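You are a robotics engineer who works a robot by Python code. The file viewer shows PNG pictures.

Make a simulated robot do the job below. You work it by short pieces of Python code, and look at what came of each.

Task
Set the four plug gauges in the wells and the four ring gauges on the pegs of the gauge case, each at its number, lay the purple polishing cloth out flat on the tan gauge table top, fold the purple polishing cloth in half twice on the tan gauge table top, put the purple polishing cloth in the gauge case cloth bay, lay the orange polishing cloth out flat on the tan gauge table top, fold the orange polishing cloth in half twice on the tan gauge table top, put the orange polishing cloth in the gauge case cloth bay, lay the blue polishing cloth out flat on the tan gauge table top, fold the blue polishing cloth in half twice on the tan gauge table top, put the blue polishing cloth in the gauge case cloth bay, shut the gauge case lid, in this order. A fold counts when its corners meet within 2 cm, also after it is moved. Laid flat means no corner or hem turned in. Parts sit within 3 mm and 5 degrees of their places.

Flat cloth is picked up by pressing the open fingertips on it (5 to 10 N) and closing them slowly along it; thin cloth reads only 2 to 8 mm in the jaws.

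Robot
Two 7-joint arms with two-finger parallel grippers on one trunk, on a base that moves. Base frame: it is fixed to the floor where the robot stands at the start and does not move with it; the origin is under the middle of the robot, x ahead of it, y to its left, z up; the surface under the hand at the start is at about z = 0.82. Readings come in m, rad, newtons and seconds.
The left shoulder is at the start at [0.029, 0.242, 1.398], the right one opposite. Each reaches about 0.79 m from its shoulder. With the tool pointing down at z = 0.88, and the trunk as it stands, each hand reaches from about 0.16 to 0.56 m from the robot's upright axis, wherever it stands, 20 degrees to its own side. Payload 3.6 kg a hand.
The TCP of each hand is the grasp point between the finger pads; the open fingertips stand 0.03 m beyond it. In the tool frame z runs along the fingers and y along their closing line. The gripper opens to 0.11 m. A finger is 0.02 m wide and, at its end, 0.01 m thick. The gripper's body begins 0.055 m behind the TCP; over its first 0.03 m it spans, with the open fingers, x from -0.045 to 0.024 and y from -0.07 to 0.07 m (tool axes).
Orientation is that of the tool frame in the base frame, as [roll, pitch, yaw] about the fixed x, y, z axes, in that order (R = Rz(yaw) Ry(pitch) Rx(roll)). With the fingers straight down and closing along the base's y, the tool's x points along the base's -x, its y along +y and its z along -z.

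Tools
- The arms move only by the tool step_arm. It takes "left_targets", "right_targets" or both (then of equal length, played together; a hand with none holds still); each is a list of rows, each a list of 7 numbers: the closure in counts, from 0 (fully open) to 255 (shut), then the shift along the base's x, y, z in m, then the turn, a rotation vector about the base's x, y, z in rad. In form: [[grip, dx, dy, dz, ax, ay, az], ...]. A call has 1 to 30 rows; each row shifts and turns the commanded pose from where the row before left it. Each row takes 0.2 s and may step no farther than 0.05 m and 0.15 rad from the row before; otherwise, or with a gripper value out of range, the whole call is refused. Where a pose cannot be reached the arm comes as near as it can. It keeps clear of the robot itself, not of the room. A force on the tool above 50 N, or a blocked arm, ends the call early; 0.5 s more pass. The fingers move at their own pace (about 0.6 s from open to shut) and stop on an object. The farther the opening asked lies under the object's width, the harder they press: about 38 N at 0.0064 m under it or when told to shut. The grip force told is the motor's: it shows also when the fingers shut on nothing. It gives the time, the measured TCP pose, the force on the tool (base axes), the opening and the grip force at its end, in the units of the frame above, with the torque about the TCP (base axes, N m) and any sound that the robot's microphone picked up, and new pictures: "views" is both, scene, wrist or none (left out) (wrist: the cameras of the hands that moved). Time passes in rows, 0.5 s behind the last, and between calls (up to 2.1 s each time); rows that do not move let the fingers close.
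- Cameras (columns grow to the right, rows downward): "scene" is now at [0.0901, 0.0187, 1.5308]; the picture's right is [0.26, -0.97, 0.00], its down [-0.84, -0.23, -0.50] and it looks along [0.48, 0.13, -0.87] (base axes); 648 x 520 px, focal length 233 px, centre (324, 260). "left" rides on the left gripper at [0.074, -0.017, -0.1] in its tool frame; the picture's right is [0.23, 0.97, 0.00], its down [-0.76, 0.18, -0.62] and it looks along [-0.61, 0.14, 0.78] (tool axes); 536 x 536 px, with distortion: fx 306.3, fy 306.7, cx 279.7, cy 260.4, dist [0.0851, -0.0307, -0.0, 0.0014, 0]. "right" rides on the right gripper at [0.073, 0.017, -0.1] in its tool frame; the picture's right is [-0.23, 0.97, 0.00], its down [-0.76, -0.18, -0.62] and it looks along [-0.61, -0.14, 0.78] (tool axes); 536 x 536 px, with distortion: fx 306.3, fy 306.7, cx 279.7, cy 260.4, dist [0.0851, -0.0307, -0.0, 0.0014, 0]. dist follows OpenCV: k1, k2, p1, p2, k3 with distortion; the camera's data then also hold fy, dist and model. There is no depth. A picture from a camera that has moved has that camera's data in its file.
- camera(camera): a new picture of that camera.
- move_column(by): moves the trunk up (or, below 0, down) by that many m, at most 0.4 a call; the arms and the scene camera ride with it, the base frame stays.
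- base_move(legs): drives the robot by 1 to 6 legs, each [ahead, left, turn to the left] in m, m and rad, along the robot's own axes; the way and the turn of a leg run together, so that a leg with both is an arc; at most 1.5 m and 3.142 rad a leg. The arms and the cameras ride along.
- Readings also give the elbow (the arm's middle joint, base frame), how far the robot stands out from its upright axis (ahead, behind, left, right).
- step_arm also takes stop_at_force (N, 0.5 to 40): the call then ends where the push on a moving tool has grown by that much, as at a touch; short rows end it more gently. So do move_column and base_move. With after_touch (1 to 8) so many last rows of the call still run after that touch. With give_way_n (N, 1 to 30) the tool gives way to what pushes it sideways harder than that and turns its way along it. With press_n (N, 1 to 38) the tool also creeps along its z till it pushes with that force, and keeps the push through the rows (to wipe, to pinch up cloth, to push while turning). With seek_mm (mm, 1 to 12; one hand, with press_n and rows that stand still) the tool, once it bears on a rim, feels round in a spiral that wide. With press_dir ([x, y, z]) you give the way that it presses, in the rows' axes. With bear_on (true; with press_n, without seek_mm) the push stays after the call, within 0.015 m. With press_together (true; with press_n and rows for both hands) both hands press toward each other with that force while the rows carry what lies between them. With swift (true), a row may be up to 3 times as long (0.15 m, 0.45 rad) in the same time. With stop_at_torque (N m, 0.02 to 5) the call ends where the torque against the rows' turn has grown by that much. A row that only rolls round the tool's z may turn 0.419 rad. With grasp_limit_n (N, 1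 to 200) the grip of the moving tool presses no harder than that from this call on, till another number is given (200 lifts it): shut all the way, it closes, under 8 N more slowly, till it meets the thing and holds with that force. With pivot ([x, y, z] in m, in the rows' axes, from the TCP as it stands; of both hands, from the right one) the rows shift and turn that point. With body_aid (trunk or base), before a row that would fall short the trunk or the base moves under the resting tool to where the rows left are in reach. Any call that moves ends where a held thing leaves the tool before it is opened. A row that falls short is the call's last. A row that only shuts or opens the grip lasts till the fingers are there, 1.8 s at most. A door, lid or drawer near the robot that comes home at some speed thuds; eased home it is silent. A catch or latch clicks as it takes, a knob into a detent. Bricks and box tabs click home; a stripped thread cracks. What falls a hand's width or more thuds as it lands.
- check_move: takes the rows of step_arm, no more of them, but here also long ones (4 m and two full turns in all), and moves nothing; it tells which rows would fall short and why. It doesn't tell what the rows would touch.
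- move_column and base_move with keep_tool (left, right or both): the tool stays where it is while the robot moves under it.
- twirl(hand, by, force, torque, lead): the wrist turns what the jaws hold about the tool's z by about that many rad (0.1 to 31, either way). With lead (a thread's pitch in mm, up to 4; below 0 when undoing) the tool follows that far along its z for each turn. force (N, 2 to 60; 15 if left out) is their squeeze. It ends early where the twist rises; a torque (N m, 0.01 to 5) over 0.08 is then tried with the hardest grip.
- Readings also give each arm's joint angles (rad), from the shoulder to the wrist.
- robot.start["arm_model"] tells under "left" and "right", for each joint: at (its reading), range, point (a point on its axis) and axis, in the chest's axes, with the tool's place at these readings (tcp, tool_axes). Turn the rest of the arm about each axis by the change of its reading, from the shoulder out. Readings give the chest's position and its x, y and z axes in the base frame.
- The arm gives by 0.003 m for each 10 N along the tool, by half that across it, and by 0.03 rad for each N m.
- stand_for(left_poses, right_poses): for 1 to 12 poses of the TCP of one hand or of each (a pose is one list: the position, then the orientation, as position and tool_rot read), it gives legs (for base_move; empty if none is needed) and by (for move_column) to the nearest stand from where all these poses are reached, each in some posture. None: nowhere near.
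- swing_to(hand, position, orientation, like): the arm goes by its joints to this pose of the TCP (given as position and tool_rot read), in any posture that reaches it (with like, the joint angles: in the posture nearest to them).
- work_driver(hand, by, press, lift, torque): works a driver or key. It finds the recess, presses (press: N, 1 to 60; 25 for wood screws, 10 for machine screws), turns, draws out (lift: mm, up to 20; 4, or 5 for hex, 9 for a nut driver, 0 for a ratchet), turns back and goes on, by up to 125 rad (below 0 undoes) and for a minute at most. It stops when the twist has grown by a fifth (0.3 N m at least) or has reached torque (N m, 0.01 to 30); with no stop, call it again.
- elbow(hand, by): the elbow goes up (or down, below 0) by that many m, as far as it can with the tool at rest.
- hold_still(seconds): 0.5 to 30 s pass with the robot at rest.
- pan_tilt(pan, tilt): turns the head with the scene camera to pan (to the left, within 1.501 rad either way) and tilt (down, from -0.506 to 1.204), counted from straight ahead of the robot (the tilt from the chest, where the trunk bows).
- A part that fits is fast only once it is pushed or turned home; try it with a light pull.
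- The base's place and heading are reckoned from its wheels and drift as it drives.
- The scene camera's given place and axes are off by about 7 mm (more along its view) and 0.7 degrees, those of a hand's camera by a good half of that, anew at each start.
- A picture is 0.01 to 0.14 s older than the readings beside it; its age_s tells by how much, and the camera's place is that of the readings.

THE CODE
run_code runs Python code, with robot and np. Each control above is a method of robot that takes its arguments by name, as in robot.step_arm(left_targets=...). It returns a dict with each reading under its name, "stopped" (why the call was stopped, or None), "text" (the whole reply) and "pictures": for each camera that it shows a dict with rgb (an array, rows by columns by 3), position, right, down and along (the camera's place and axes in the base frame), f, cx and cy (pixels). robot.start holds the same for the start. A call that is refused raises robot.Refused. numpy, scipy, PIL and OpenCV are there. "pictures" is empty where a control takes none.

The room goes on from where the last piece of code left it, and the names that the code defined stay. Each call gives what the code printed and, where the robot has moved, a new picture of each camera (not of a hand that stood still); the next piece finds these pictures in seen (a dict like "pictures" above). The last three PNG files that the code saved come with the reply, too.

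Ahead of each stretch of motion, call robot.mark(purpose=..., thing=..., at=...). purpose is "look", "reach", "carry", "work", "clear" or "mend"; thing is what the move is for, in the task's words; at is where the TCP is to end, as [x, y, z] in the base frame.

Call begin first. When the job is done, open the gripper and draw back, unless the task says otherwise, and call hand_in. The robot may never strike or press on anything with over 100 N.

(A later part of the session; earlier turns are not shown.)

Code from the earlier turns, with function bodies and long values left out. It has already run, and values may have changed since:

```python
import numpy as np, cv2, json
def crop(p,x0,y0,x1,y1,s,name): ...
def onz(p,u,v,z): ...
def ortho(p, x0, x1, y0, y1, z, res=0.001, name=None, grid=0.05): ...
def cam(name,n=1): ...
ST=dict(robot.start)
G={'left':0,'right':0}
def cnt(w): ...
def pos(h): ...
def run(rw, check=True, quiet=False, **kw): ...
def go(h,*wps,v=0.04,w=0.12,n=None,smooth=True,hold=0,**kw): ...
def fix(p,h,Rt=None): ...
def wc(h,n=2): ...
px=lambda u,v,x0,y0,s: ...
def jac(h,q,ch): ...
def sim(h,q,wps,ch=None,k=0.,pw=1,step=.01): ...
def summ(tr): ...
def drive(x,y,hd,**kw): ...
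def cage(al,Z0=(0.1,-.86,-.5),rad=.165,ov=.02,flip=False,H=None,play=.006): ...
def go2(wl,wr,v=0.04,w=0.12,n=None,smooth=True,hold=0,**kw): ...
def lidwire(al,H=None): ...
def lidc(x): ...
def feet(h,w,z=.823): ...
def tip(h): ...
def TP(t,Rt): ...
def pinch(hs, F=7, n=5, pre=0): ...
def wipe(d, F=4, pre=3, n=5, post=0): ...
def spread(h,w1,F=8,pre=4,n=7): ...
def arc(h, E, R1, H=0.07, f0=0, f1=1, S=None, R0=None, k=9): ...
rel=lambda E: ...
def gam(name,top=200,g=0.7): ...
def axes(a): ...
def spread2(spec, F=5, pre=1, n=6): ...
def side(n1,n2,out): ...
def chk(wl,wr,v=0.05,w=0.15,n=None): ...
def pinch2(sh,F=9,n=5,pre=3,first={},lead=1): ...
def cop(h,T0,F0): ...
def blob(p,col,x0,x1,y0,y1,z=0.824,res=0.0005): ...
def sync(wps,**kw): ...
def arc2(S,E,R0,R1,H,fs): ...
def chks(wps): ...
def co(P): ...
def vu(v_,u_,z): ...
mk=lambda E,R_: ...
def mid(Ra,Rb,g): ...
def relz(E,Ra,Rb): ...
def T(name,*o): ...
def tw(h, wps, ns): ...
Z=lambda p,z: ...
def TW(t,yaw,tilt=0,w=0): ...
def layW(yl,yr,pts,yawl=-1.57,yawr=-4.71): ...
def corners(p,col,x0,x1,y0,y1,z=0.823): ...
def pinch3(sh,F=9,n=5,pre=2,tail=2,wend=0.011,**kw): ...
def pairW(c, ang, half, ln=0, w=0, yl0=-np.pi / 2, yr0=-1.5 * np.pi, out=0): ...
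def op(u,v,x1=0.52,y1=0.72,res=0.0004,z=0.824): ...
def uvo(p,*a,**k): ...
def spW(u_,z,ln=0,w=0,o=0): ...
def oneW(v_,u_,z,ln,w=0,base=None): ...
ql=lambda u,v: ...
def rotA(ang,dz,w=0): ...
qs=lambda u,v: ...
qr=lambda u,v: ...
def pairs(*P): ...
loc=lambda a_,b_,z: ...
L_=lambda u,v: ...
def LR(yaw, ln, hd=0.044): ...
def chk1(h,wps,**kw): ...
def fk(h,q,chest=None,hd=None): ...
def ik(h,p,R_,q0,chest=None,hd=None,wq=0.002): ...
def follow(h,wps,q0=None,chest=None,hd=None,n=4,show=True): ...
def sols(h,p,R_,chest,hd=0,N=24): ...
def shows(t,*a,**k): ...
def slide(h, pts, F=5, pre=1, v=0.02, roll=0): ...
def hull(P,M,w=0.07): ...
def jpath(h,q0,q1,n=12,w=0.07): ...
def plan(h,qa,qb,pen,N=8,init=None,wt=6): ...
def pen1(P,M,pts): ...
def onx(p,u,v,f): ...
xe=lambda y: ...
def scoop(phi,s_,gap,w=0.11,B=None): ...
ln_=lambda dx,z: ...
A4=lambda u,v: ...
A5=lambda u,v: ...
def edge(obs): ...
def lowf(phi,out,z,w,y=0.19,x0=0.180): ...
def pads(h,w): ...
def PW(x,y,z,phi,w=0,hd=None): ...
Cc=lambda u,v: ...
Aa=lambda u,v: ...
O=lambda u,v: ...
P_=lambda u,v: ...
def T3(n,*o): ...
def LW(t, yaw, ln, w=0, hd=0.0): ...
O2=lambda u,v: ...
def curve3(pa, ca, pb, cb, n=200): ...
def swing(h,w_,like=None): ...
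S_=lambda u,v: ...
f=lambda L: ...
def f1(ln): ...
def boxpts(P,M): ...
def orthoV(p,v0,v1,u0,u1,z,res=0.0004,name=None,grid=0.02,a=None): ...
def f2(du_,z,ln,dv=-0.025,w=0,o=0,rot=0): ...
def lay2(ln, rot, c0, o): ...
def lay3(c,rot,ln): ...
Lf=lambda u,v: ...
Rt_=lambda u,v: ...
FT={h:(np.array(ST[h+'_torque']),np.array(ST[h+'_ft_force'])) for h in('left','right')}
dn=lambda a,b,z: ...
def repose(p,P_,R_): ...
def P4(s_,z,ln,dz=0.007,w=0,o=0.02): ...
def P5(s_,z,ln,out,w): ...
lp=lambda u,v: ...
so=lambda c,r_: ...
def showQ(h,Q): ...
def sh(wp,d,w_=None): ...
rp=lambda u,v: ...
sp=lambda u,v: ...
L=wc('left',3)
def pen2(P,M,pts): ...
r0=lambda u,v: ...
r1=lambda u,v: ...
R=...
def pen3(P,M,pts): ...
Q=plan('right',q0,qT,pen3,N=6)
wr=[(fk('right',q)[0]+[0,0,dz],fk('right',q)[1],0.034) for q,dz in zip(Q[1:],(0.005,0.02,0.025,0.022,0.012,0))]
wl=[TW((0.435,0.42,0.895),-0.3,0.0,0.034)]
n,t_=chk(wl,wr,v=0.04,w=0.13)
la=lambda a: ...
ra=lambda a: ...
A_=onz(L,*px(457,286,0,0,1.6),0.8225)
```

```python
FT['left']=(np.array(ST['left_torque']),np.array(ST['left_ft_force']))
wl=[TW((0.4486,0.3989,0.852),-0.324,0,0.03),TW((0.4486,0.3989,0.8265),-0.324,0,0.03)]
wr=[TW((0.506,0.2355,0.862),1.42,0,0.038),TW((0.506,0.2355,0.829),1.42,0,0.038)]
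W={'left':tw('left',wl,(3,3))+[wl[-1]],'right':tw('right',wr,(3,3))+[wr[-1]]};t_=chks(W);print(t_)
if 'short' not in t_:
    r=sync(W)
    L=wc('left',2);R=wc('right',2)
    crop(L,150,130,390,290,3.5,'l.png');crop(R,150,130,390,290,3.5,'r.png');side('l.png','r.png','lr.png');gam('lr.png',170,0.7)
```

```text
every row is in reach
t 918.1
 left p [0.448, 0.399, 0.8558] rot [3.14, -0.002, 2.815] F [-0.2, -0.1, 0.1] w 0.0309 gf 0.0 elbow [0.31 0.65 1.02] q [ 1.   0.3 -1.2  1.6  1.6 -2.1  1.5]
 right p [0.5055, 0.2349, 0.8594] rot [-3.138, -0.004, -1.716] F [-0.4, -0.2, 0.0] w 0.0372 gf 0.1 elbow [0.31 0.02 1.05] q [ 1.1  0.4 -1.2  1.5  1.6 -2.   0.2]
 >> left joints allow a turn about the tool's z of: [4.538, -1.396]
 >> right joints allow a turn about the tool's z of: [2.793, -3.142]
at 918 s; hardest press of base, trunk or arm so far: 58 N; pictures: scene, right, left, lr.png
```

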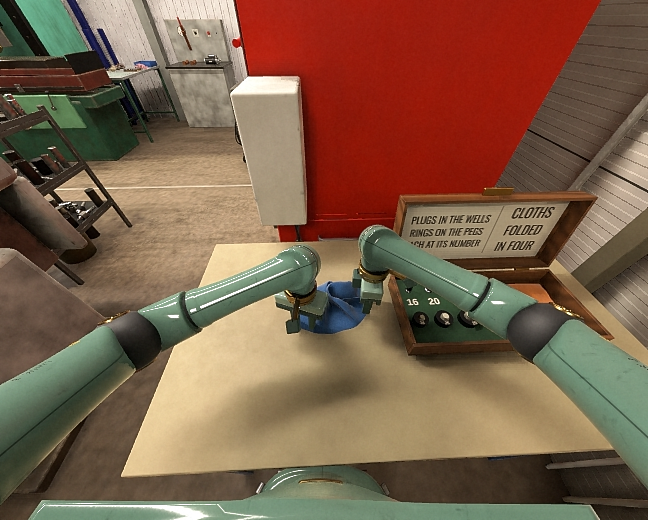

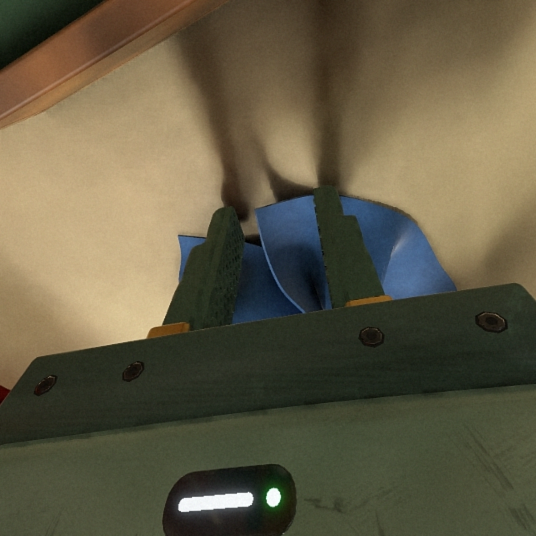

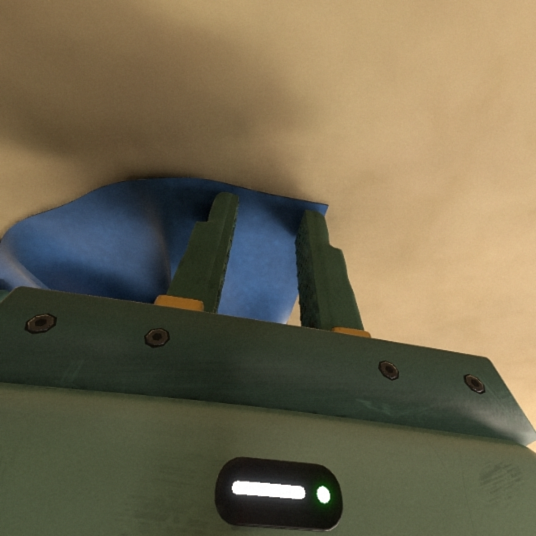

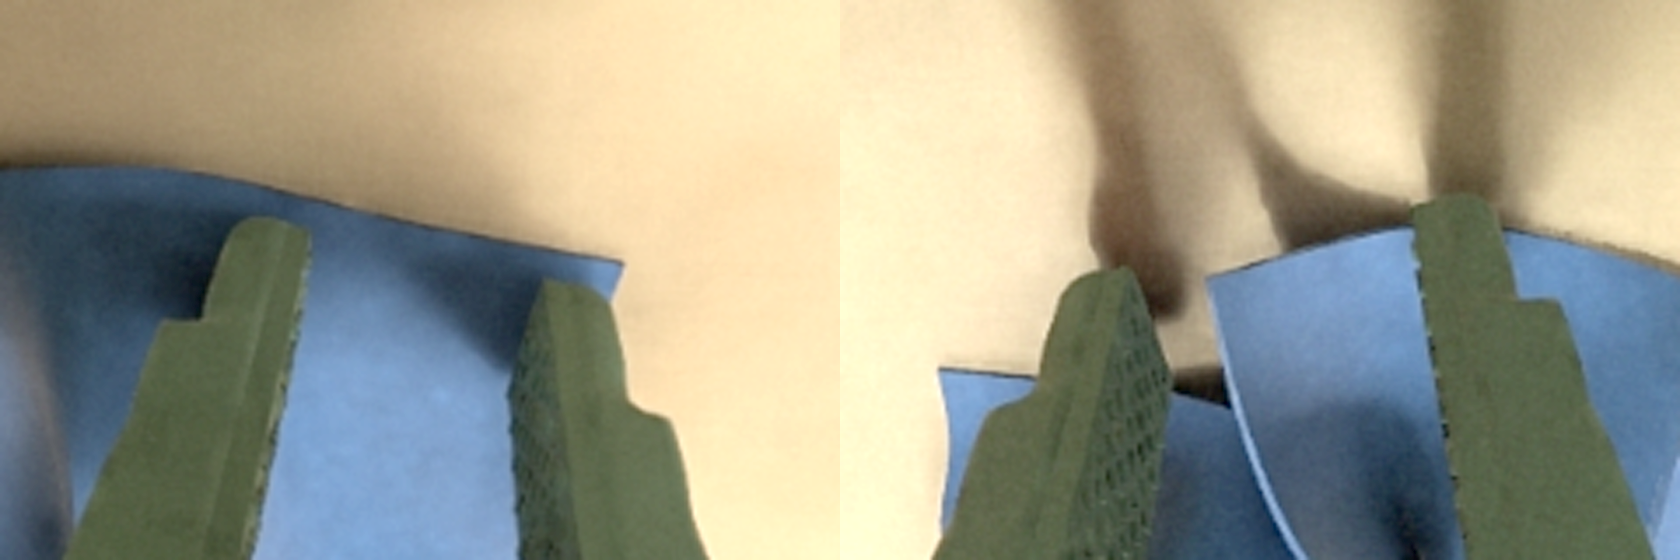

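```python
robot.mark(purpose='work',thing='blue polishing cloth',at=[0.497,0.237,0.857])
r=sync({'right':[TW((x,y,z),1.42,0,w_) for x,y,z,w_ in((0.5035,0.236,0.8285,0.031),(0.501,0.2365,0.828,0.024),(0.499,0.237,0.8275,0.017),(0.4975,0.237,0.827,0.011),(0.497,0.237,0.827,0),(0.497,0.237,0.827,0))]},quiet=True)
r=run({'left':[[G['left'],0,0,0,0,0,0]]*4},press_n=9)
print(cop('left',*FT['left']),tip('left'))
L=wc('left',2);R=wc('right',2)
crop(L,150,130,390,290,3.5,'l.png');crop(R,150,130,390,290,3.5,'r.png');side('l.png','r.png','lr.png');gam('lr.png',170,0.7)
```

```text
t 920.6
 left p [0.4484, 0.3987, 0.8533] rot [3.138, 0.004, 2.813] F [-0.4, 0.6, 10.6] w 0.0289 gf 0.1 elbow [0.31 0.65 1.02] q [ 1.   0.3 -1.2  1.6  1.6 -2.1  1.5]
 right p [0.4967, 0.2378, 0.8578] rot [-3.14, -0.003, -1.725] F [0.0, 0.0, 1.0] w 0.0018 gf 38.0 elbow [0.31 0.02 1.04] q [ 1.1  0.4 -1.2  1.5  1.6 -2.   0.2]
 >> left joints allow a turn about the tool's z of: [4.538, -1.396]
(array([0.0084, 0.0054]), array([ -0.1,   0.6, -10.8])) [0.4485 0.3988 0.8233]
at 921 s; hardest press of base, trunk or arm so far: 58 N; pictures: scene, right, lr.png
```

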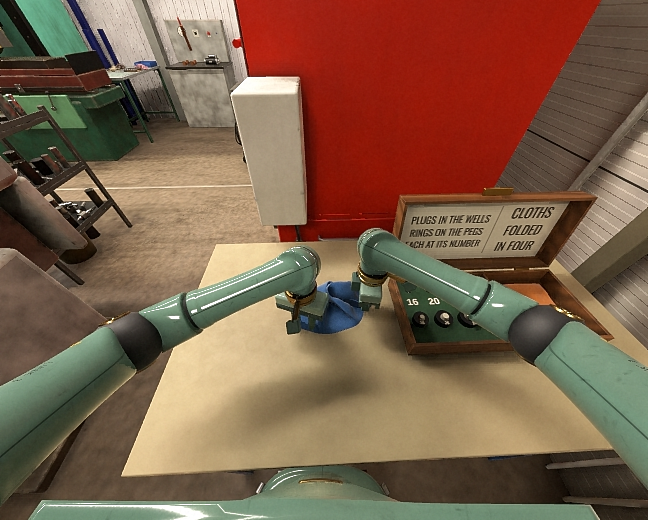

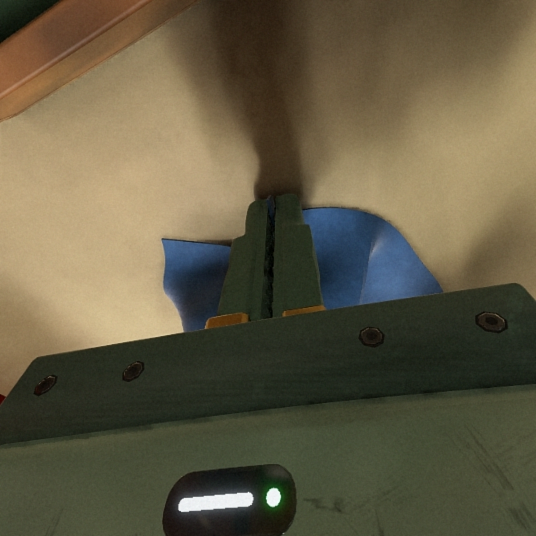

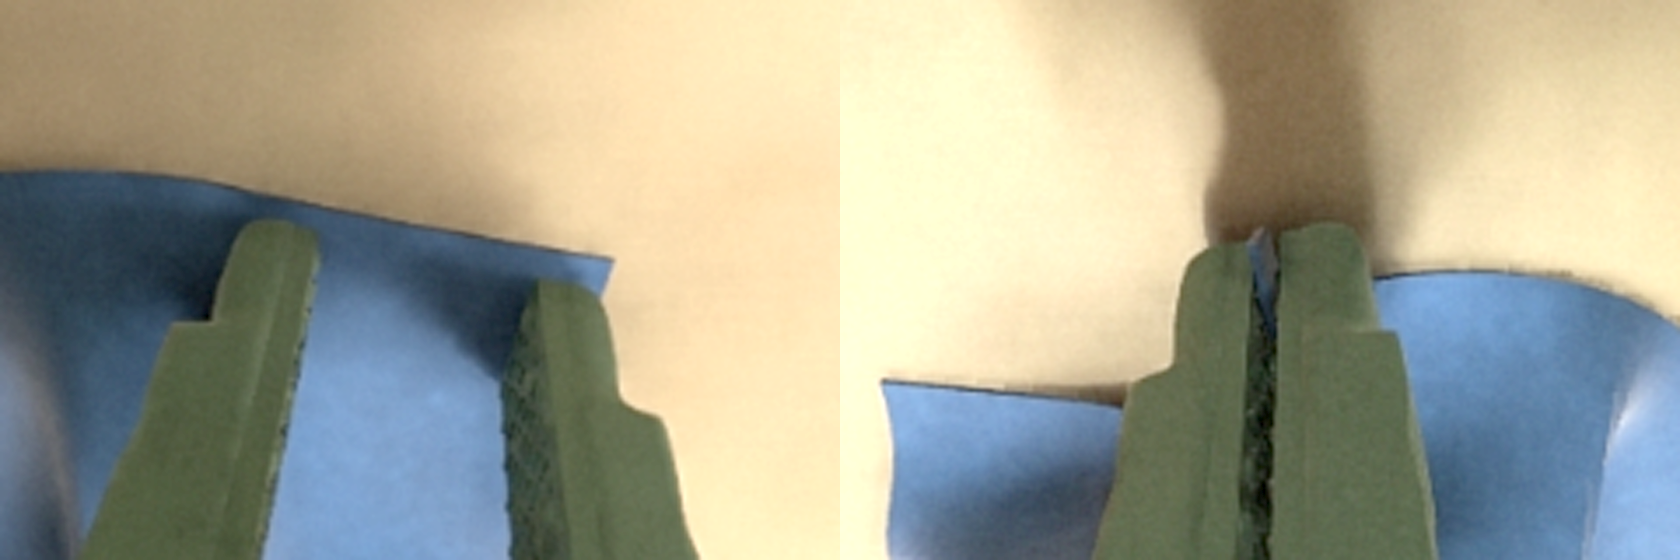

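```python
import inspect
from PIL import Image
for c in ['scene','left','right']:
    r=robot.camera(camera=c); Image.fromarray(r['pictures'][c]['rgb']).save(f'/tmp/n_{c}.png')
print(tip('left'),tip('right'),G,ST['left_ft_force'],ST['right_ft_force'])
```

```text
[0.4485 0.3988 0.8233] [0.4967 0.2377 0.8278] {'left': 185.45454545454547, 'right': 255.0} [-0.4, 0.6, 10.6] [0.0, 0.0, 1.0]
at 921 s; hardest press of base, trunk or arm so far: 58 N; pictures: n_scene.png, n_left.png, n_right.png
```

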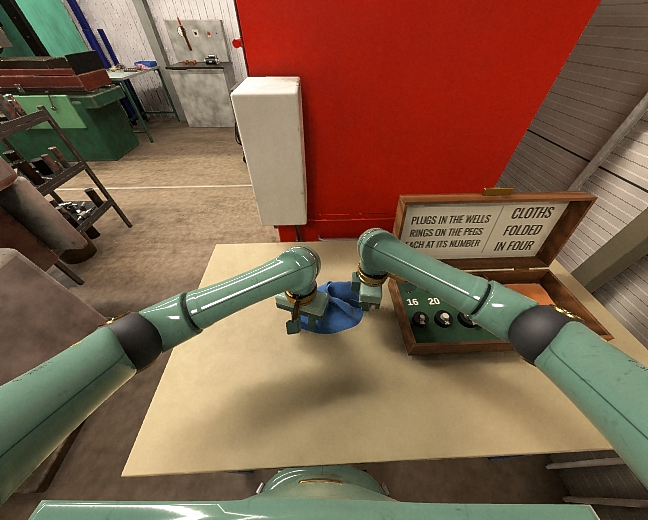

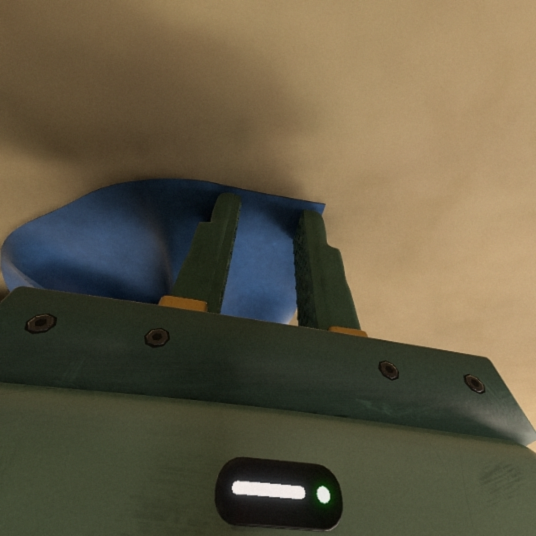

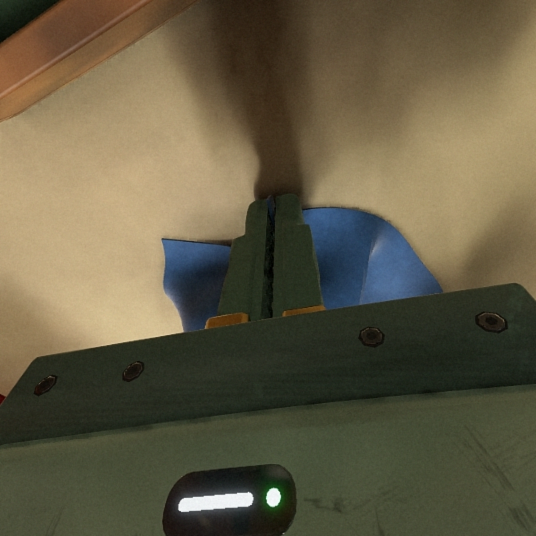

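```python
robot.mark(purpose='reach',thing='blue polishing cloth',at=[float(x) for x in pos('left')])
r=pinch3({'left':(0,0)},F=9,n=5,pre=1)
print(tip('left'),tip('right'))
```

```text
t 927.9
 left p [0.4488, 0.3991, 0.8534] rot [3.14, 0.005, 2.817] F [-0.2, 1.4, 7.3] w 0.0010 gf 2.5 elbow [0.31 0.65 1.02] q [ 1.   0.3 -1.2  1.6  1.6 -2.1  1.5]
 right p [0.4968, 0.2378, 0.8579] rot [-3.14, -0.003, -1.725] F [-0.1, 0.1, 1.1] w 0.0018 gf 38.4 elbow [0.31 0.02 1.04] q [ 1.1  0.4 -1.2  1.5  1.6 -2.   0.2]
 >> left joints allow a turn about the tool's z of: [4.538, -1.396]
[0.449  0.3991 0.8234] [0.4968 0.2377 0.8279]
at 928 s; hardest press of base, trunk or arm so far: 58 N; pictures: scene, left
```

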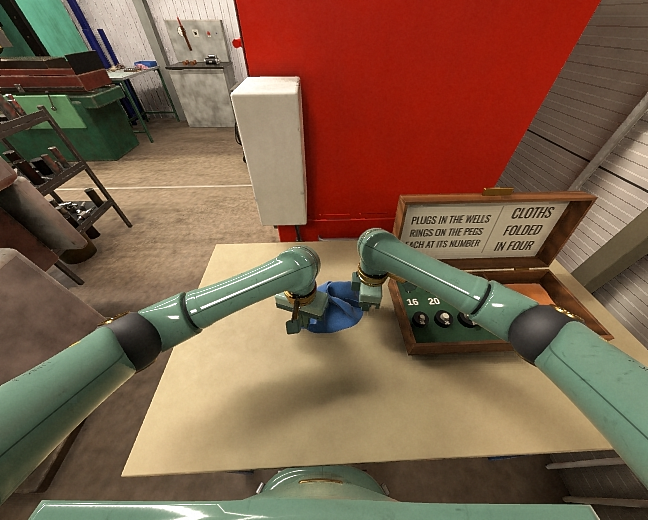

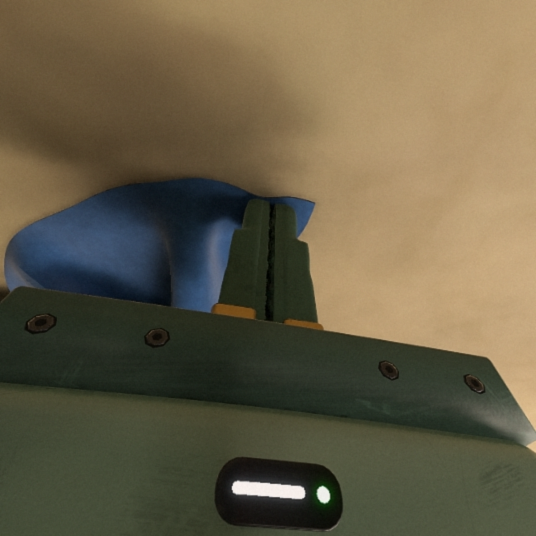

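```python
p=wc('left',4)
crop(p,150,140,390,340,4,'/tmp/a.png');gam('/tmp/a.png',180,0.7)
p2=cam('scene',4);crop(p2,260,250,400,350,7,'/tmp/b.png')
print(r['text'])
```

```text
t: 927.9
left_position: [0.4488, 0.3991, 0.8534]
left_tool_rot: [3.14, 0.005, 2.817]
left_ft_force: [-0.2, 1.4, 7.3]
left_torque: [0.04, -0.09, 0.0]
left_width: 0.001
left_finger_force: 2.5
left_joint angles: [0.998, 0.274, -1.194, 1.59, 1.616, -2.103, 1.531]
left_elbow: [0.3059, 0.6511, 1.0231]
right_position: [0.4968, 0.2378, 0.8579]
right_tool_rot: [-3.14, -0.003, -1.725]
right_ft_force: [-0.1, 0.1, 1.1]
right_torque: [0.0, 0.0, 0.01]
right_width: 0.0018
right_finger_force: 38.4
right_joint angles: [1.059, 0.389, -1.162, 1.494, 1.646, -2.014, 0.215]
right_elbow: [0.312, 0.0161, 1.0439]
left joints allow a turn about the tool's z of: [4.538, -1.396]
trunk travel left (down, up): [-0.328, 0.435]
robot x, y, heading: [-0.0017, 0.3502, -0.004]
stands out: [0.55, 0.3, 0.37, 0.41]
chest position: [0.0441, 0.3504, 1.2143]
chest axes: [[0.9923, 0.0017, -0.1236], [-0.0017, 1.0, -0.0001], [0.1236, 0.0003, 0.9923]]
head pan, tilt: [0.0, 0.801]
hardest press of base, trunk or arm so far: 58 N
stops so far: 4, the hardest at 73 N
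at 928 s; hardest press of base, trunk or arm so far: 58 N; pictures: a.png, b.png
```

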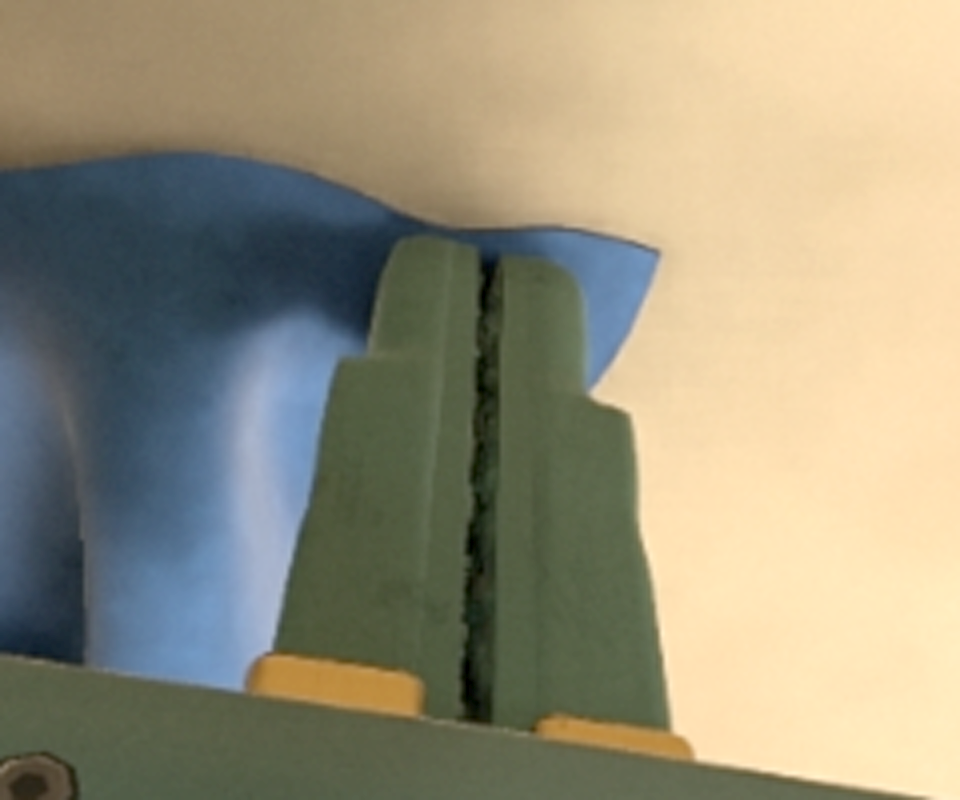

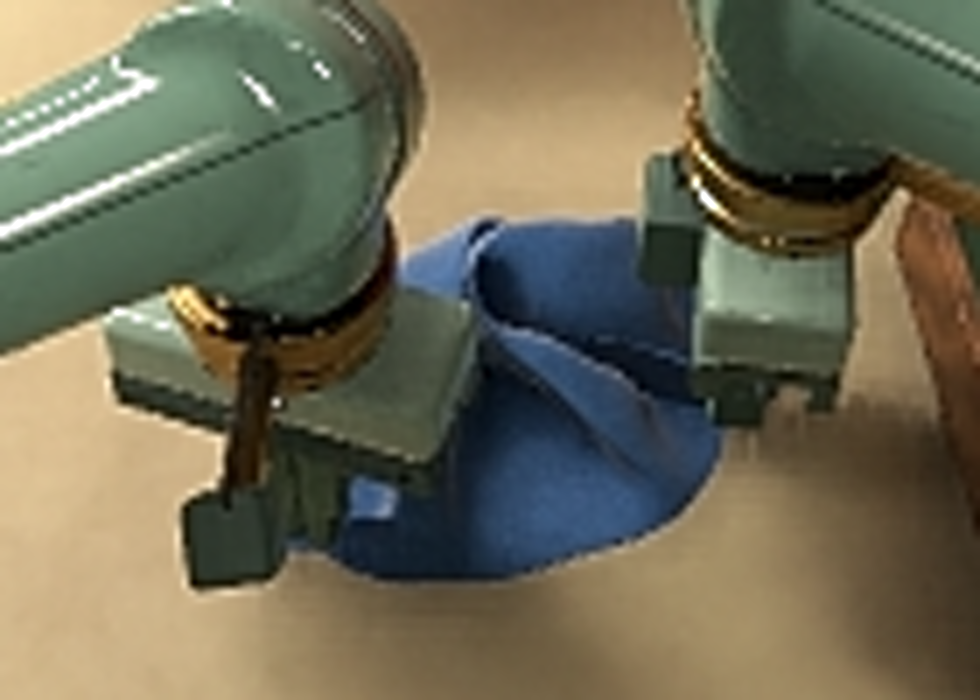

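```python
pl=wc('left',4);pr=wc('right',4);ps=cam('scene',4)
try:
    ps=fix(ps,'scene')
except Exception as e: print(e)
ortho(pl,0.36,0.62,0.18,0.48,0.822,0.0005,'/tmp/a.png',0.02)
ortho(pr,0.36,0.62,0.18,0.48,0.822,0.0005,'/tmp/b.png',0.02)
ortho(ps,0.36,0.66,0.16,0.5,0.822,0.0005,'/tmp/c.png',0.02)
```

```text
'scene_tool_rot'
at 928 s; hardest press of base, trunk or arm so far: 58 N; pictures: a.png, b.png, c.png
```

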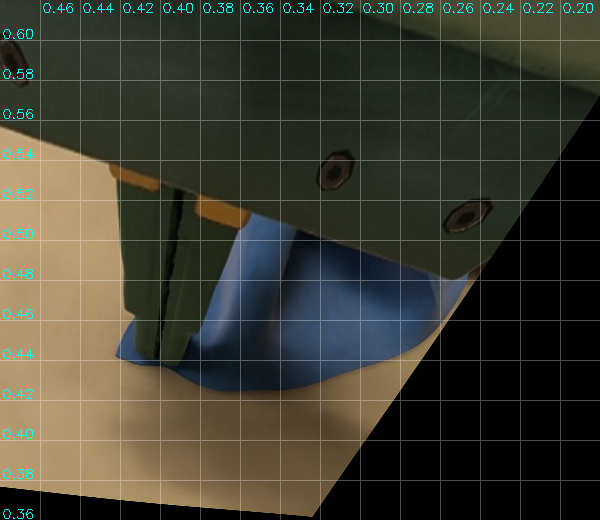

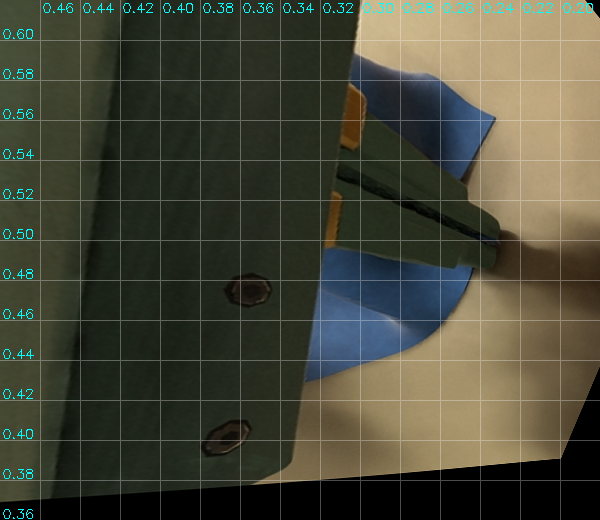

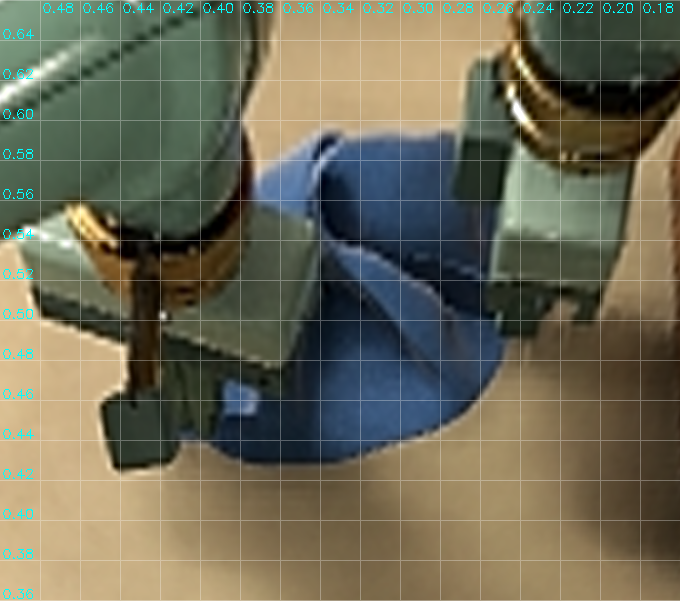

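```python
robot.mark(purpose='mend',thing='blue polishing cloth',at=[0.444,0.421,0.853])
r=wipe({'left':(-0.005,0.021)},F=5,pre=1,n=4)
print(tip('left'))
pl=wc('left',4);ortho(pl,0.38,0.54,0.28,0.48,0.822,0.00025,'/tmp/a.png',0.02)
```

```text
t 929.3
 left p [0.4437, 0.4198, 0.8533] rot [-3.14, 0.005, 2.817] F [0.2, -0.6, 4.3] w 0.0005 gf 0.7 elbow [0.3  0.67 1.02] q [ 1.   0.3 -1.2  1.7  1.6 -2.1  1.5]
 right p [0.497, 0.2377, 0.8579] rot [-3.14, -0.002, -1.725] F [-0.2, -0.2, 1.2] w 0.0018 gf 37.6 elbow [0.31 0.02 1.04] q [ 1.1  0.4 -1.2  1.5  1.6 -2.   0.2]
 >> left joints allow a turn about the tool's z of: [4.538, -1.396]
[0.4438 0.4197 0.8233]
at 929 s; hardest press of base, trunk or arm so far: 58 N; pictures: scene, left, a.png
```

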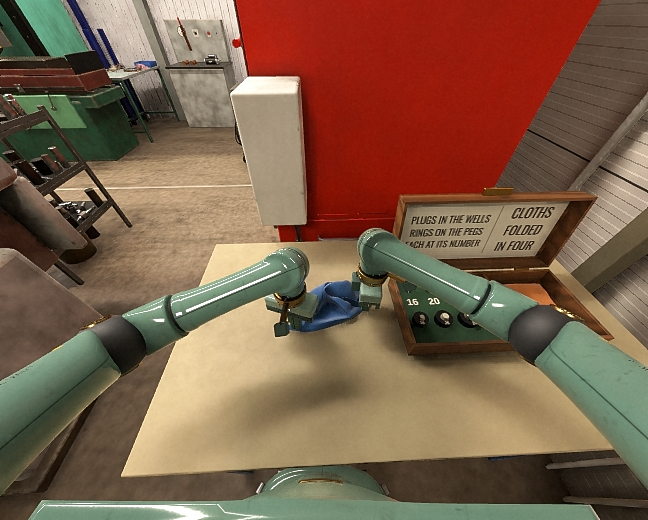

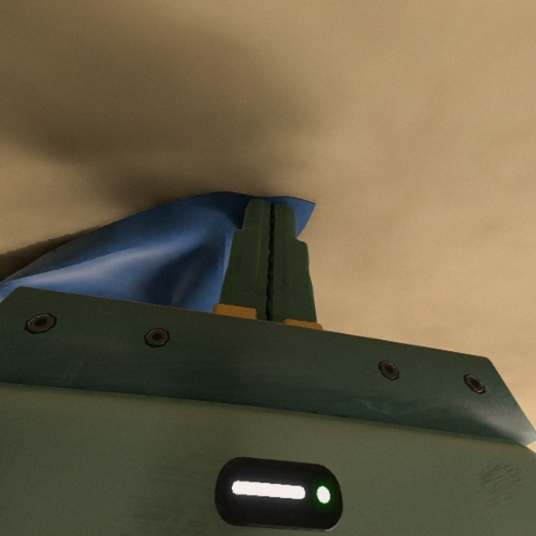

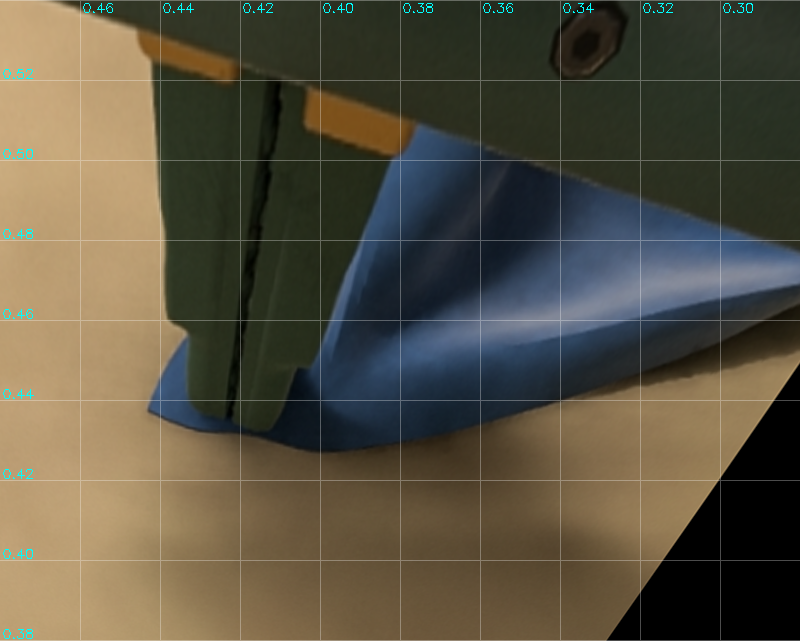

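```python
e_=np.array([0.318,0.948,0]);n_=np.array([0.948,-0.318,0])
t0=tip('left');tg=t0-e_*0.014+n_*0.001
robot.mark(purpose='mend',thing='blue polishing cloth',at=[float(x) for x in tg+[0,0,0.03]])
r=go('left',TW(t0+[0,0,0.011],-0.324,0,0.004),TW(Z(tg,0.838),-0.324,0,0.044),v=0.012,hold=1)
FT['left']=(np.array(ST['left_torque']),np.array(ST['left_ft_force']))
print(tip('left'))
pl=wc('left',4);ortho(pl,0.38,0.54,0.28,0.48,0.822,0.00025,'/tmp/a.png',0.02)
```

```text
t 930.5
 left p [0.4401, 0.4069, 0.8656] rot [3.138, -0.003, 2.817] F [0.0, 0.0, -0.6] w 0.0445 gf 0.1 elbow [0.31 0.66 1.03] q [ 1.   0.3 -1.2  1.7  1.7 -2.1  1.6]
 right p [0.4973, 0.2378, 0.8578] rot [-3.14, -0.003, -1.725] F [-0.2, -0.3, 1.1] w 0.0018 gf 38.4 elbow [0.31 0.02 1.04] q [ 1.1  0.4 -1.2  1.5  1.6 -2.   0.2]
 >> left joints allow a turn about the tool's z of: [4.538, -1.396]
[0.44   0.407  0.8356]
at 930 s; hardest press of base, trunk or arm so far: 58 N; pictures: scene, left, a.png
```

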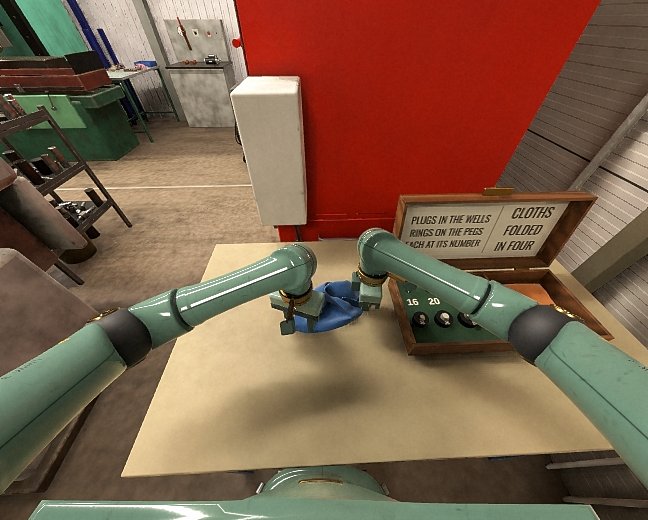

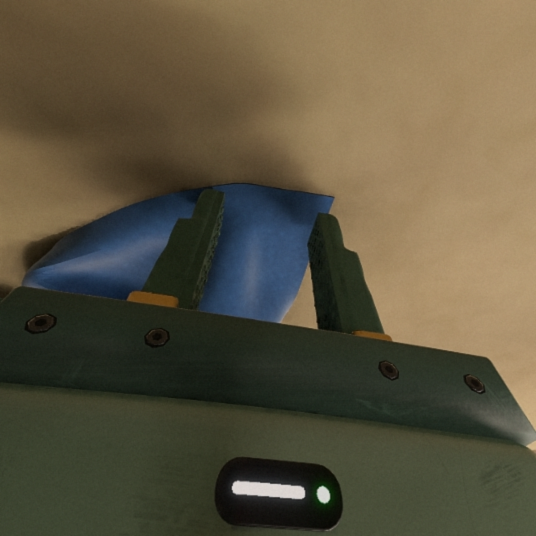

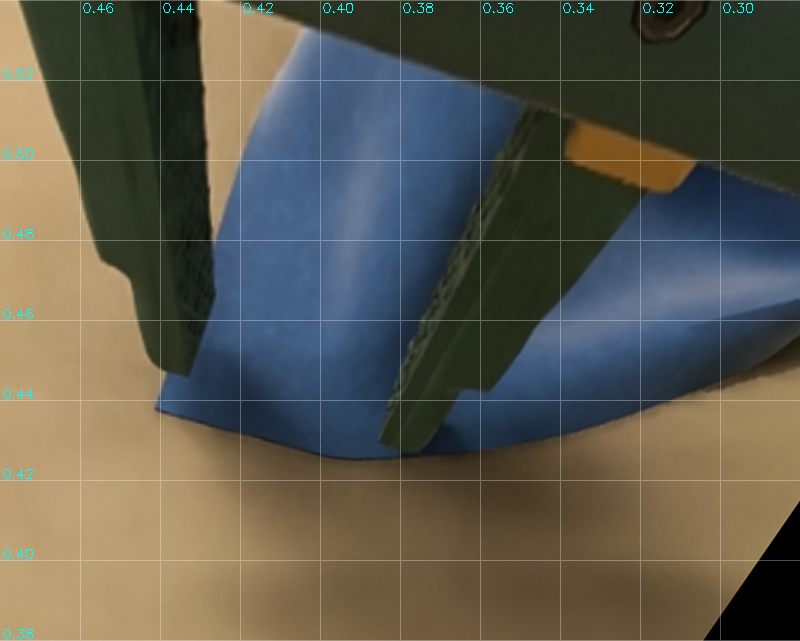

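```python
tg=tip('left')-e_*0.0015+n_*0.002
robot.mark(purpose='reach',thing='blue polishing cloth',at=[float(tg[0]),float(tg[1]),0.853])
r=go('left',TW(Z(tg,0.8255),-0.324,0,0.044),v=0.006,quiet=True)
r=run({'left':[[G['left'],0,0,0,0,0,0]]*3},press_n=9)
print(tip('left'),cop('left',*FT['left']))
pl=wc('left',4);ortho(pl,0.38,0.54,0.28,0.48,0.822,0.00025,'/tmp/a.png',0.02)
```

```text
t 932.3
 left p [0.4418, 0.4045, 0.8531] rot [3.14, 0.002, 2.817] F [0.2, 0.2, 10.2] w 0.0445 gf 0.1 elbow [0.3  0.66 1.02] q [ 1.   0.3 -1.2  1.6  1.6 -2.1  1.6]
 right p [0.4968, 0.2377, 0.8578] rot [-3.14, -0.002, -1.725] F [-0.2, 0.0, 1.2] w 0.0018 gf 38.0 elbow [0.31 0.02 1.04] q [ 1.1  0.4 -1.2  1.5  1.6 -2.   0.2]
 >> left joints allow a turn about the tool's z of: [4.538, -1.396]
[0.4419 0.4045 0.8231] (array([-0.0022,  0.006 ]), array([ -0.1,   0.3, -10.8]))
at 932 s; hardest press of base, trunk or arm so far: 58 N; pictures: scene, left, a.png
```

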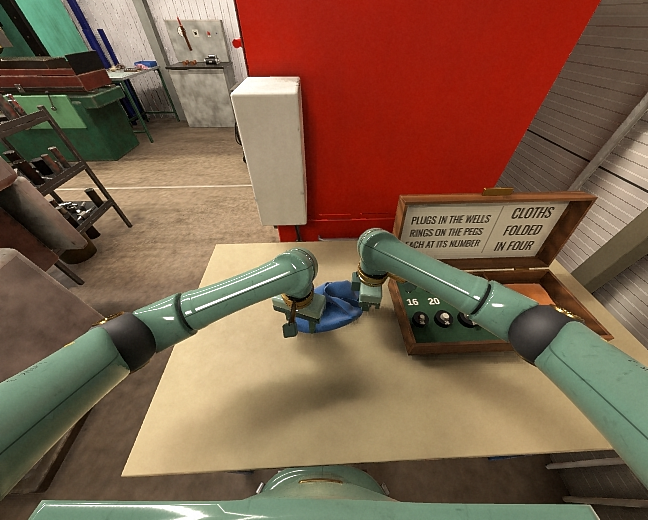

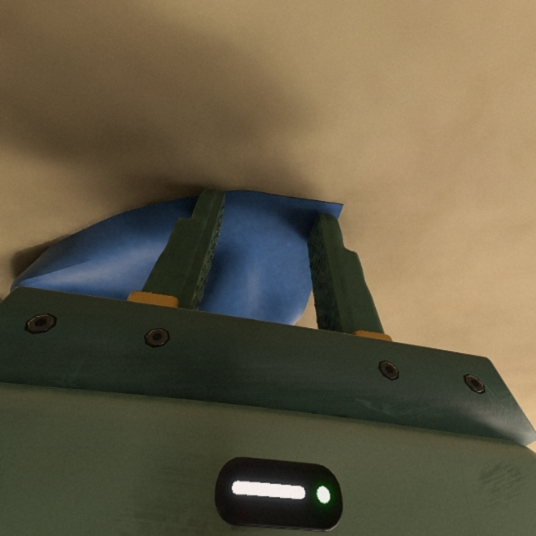

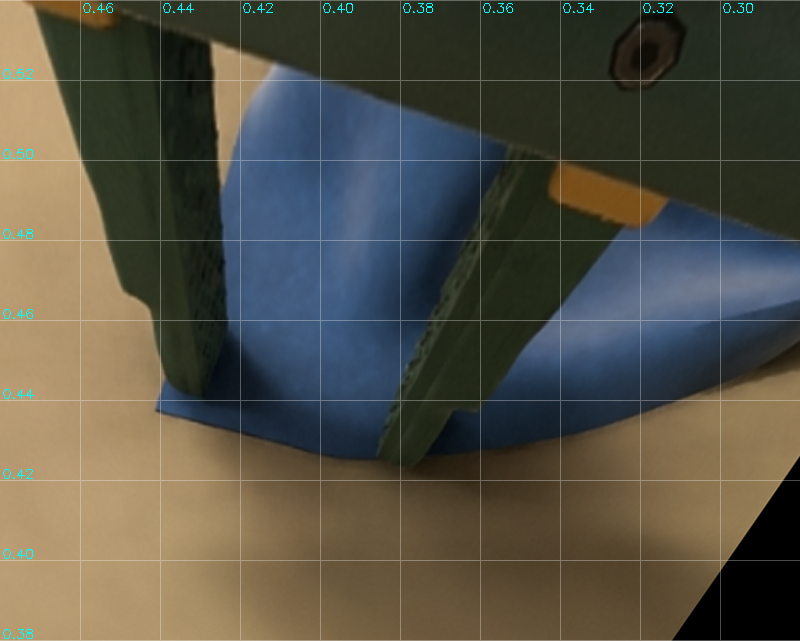

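```python
r=pinch3({'left':tuple((-e_*0.012+n_*0.001)[:2])},F=9,n=6,pre=1)
print(tip('left'))
pl=wc('left',4);crop(pl,150,140,390,340,4,'/tmp/a.png');gam('/tmp/a.png',180,0.7)
```

```text
t 938.9
 left p [0.4393, 0.3935, 0.8531] rot [-3.142, 0.004, 2.82] F [-0.5, 1.9, 10.8] w 0.0029 gf 11.0 elbow [0.31 0.65 1.02] q [ 1.   0.3 -1.2  1.6  1.6 -2.1  1.6]
 right p [0.4967, 0.2379, 0.8581] rot [-3.14, -0.003, -1.725] F [-0.5, 0.1, 0.9] w 0.0021 gf 37.5 elbow [0.31 0.02 1.04] q [ 1.1  0.4 -1.2  1.5  1.6 -2.   0.2]
 >> left joints allow a turn about the tool's z of: [4.538, -1.396]
[0.4394 0.3935 0.8231]
at 939 s; hardest press of base, trunk or arm so far: 58 N; pictures: scene, left, a.png
```

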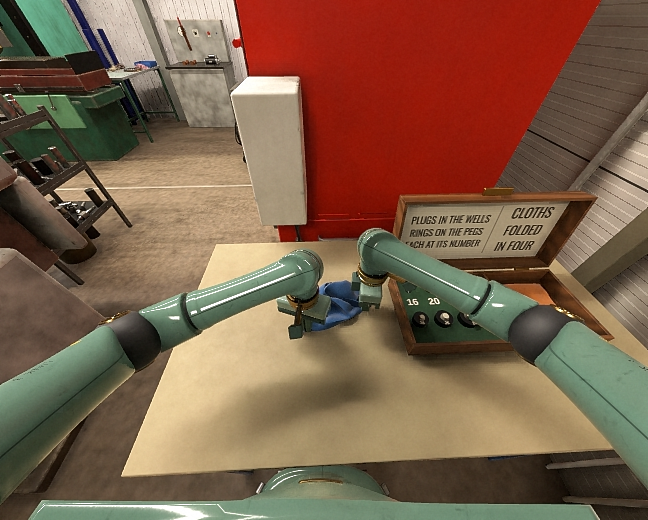

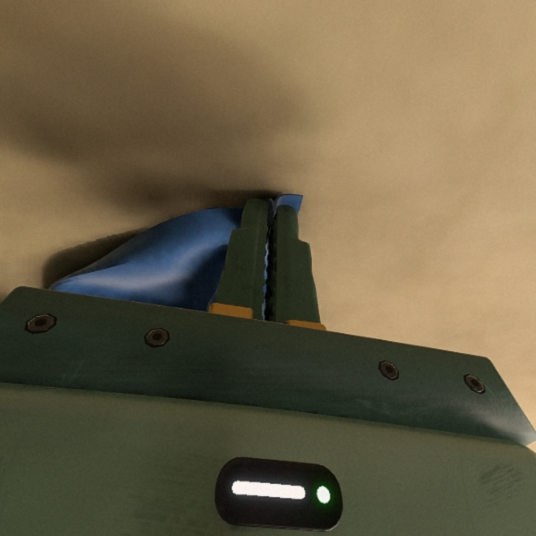

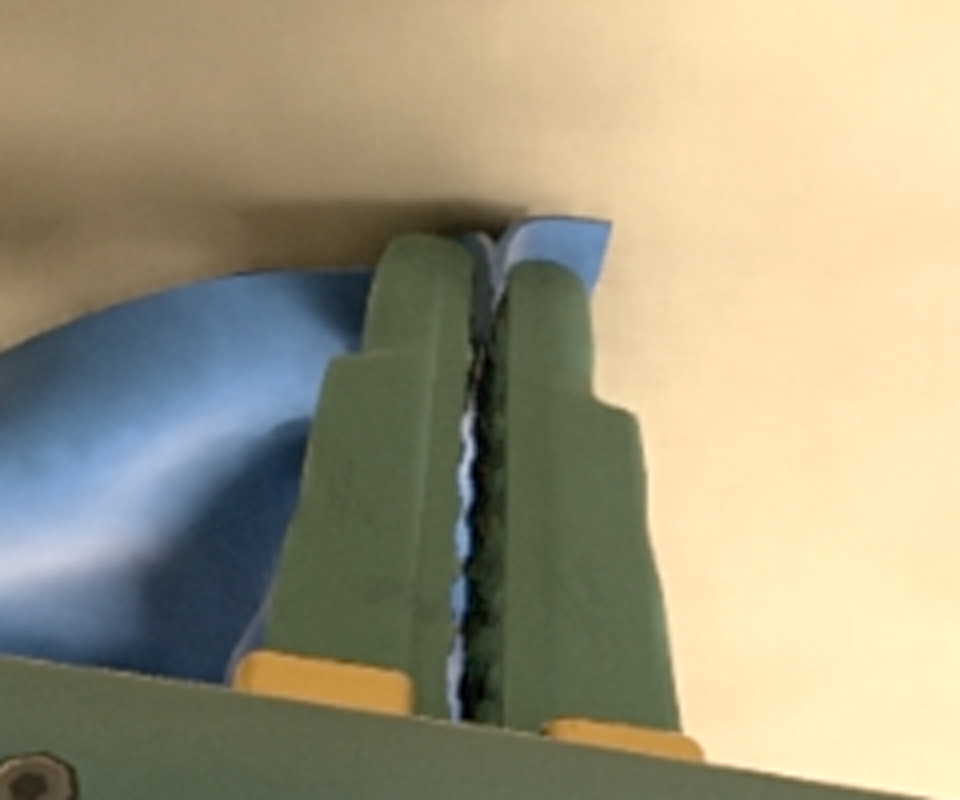

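```python
wl=[TW((0.442,0.402,0.875),-0.28,0),TW((0.455,0.43,0.97),-0.14,0),TW((0.48,0.46,1.095),0,-0.05)]
wr=[TW((0.497,0.246,0.878),1.15,0),TW((0.488,0.267,0.97),0.55,0),TW((0.48,0.292,1.095),0,-0.05)]
S={'left':tw('left',wl,(3,5,6)),'right':tw('right',wr,(3,5,6))}
print(chks(S))
for a,b in zip(S['left'],S['right']): print(np.round(np.linalg.norm((a[0]+a[1].apply([0,0,.03]))-(b[0]+b[1].apply([0,0,.03]))),4),end=' ')
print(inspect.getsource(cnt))
```

```text
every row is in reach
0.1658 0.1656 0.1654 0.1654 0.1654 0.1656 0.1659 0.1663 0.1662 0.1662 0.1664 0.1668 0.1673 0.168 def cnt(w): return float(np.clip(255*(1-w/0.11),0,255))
at 939 s; hardest press of base, trunk or arm so far: 58 N; pictures: scene
```

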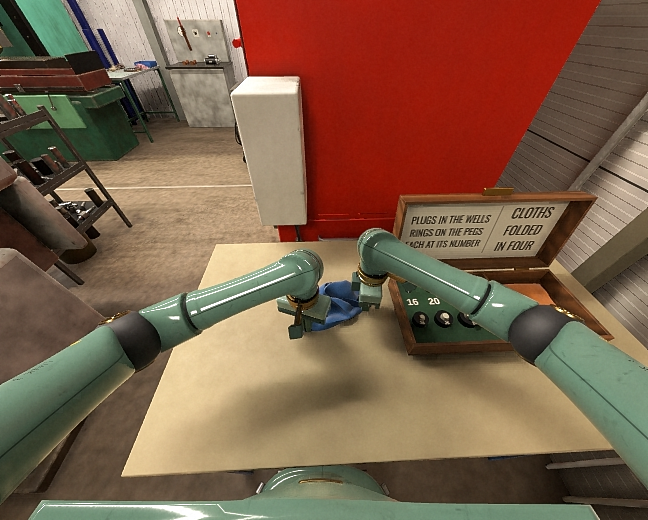

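```python
robot.mark(purpose='carry',thing='blue polishing cloth',at=[0.48,0.46,1.125])
S={'left':tw('left',wl,(4,5,6)),'right':tw('right',wr,(4,5,6))}
r=sync(S)
print(tip('left'),tip('right'))
ps=cam('scene',3);crop(ps,200,130,440,370,4,'/tmp/a.png')
```

```text
t 943.1
 left p [0.4804, 0.4591, 1.1202] rot [-3.138, -0.052, 3.138] F [-0.3, 0.6, -0.4] w 0.0029 gf 11.3 elbow [0.36 0.7  1.23] q [ 1.7  0.5 -1.3  1.6  2.6 -2.4  2.1]
 right p [0.482, 0.2909, 1.1237] rot [3.136, -0.049, -3.138] F [-0.3, -0.3, 0.1] w 0.0018 gf 37.8 elbow [0.36 0.03 1.27] q [ 1.9  0.3 -1.5  1.5  2.5 -2.2  2. ]
 >> left joints allow a turn about the tool's z of: [5.411, -1.745]
 >> right joints allow a turn about the tool's z of: [1.571, -5.411]
[0.4788 0.459  1.0902] [0.4805 0.2911 1.0937]
at 943 s; hardest press of base, trunk or arm so far: 58 N; pictures: scene, right, left, a.png
```

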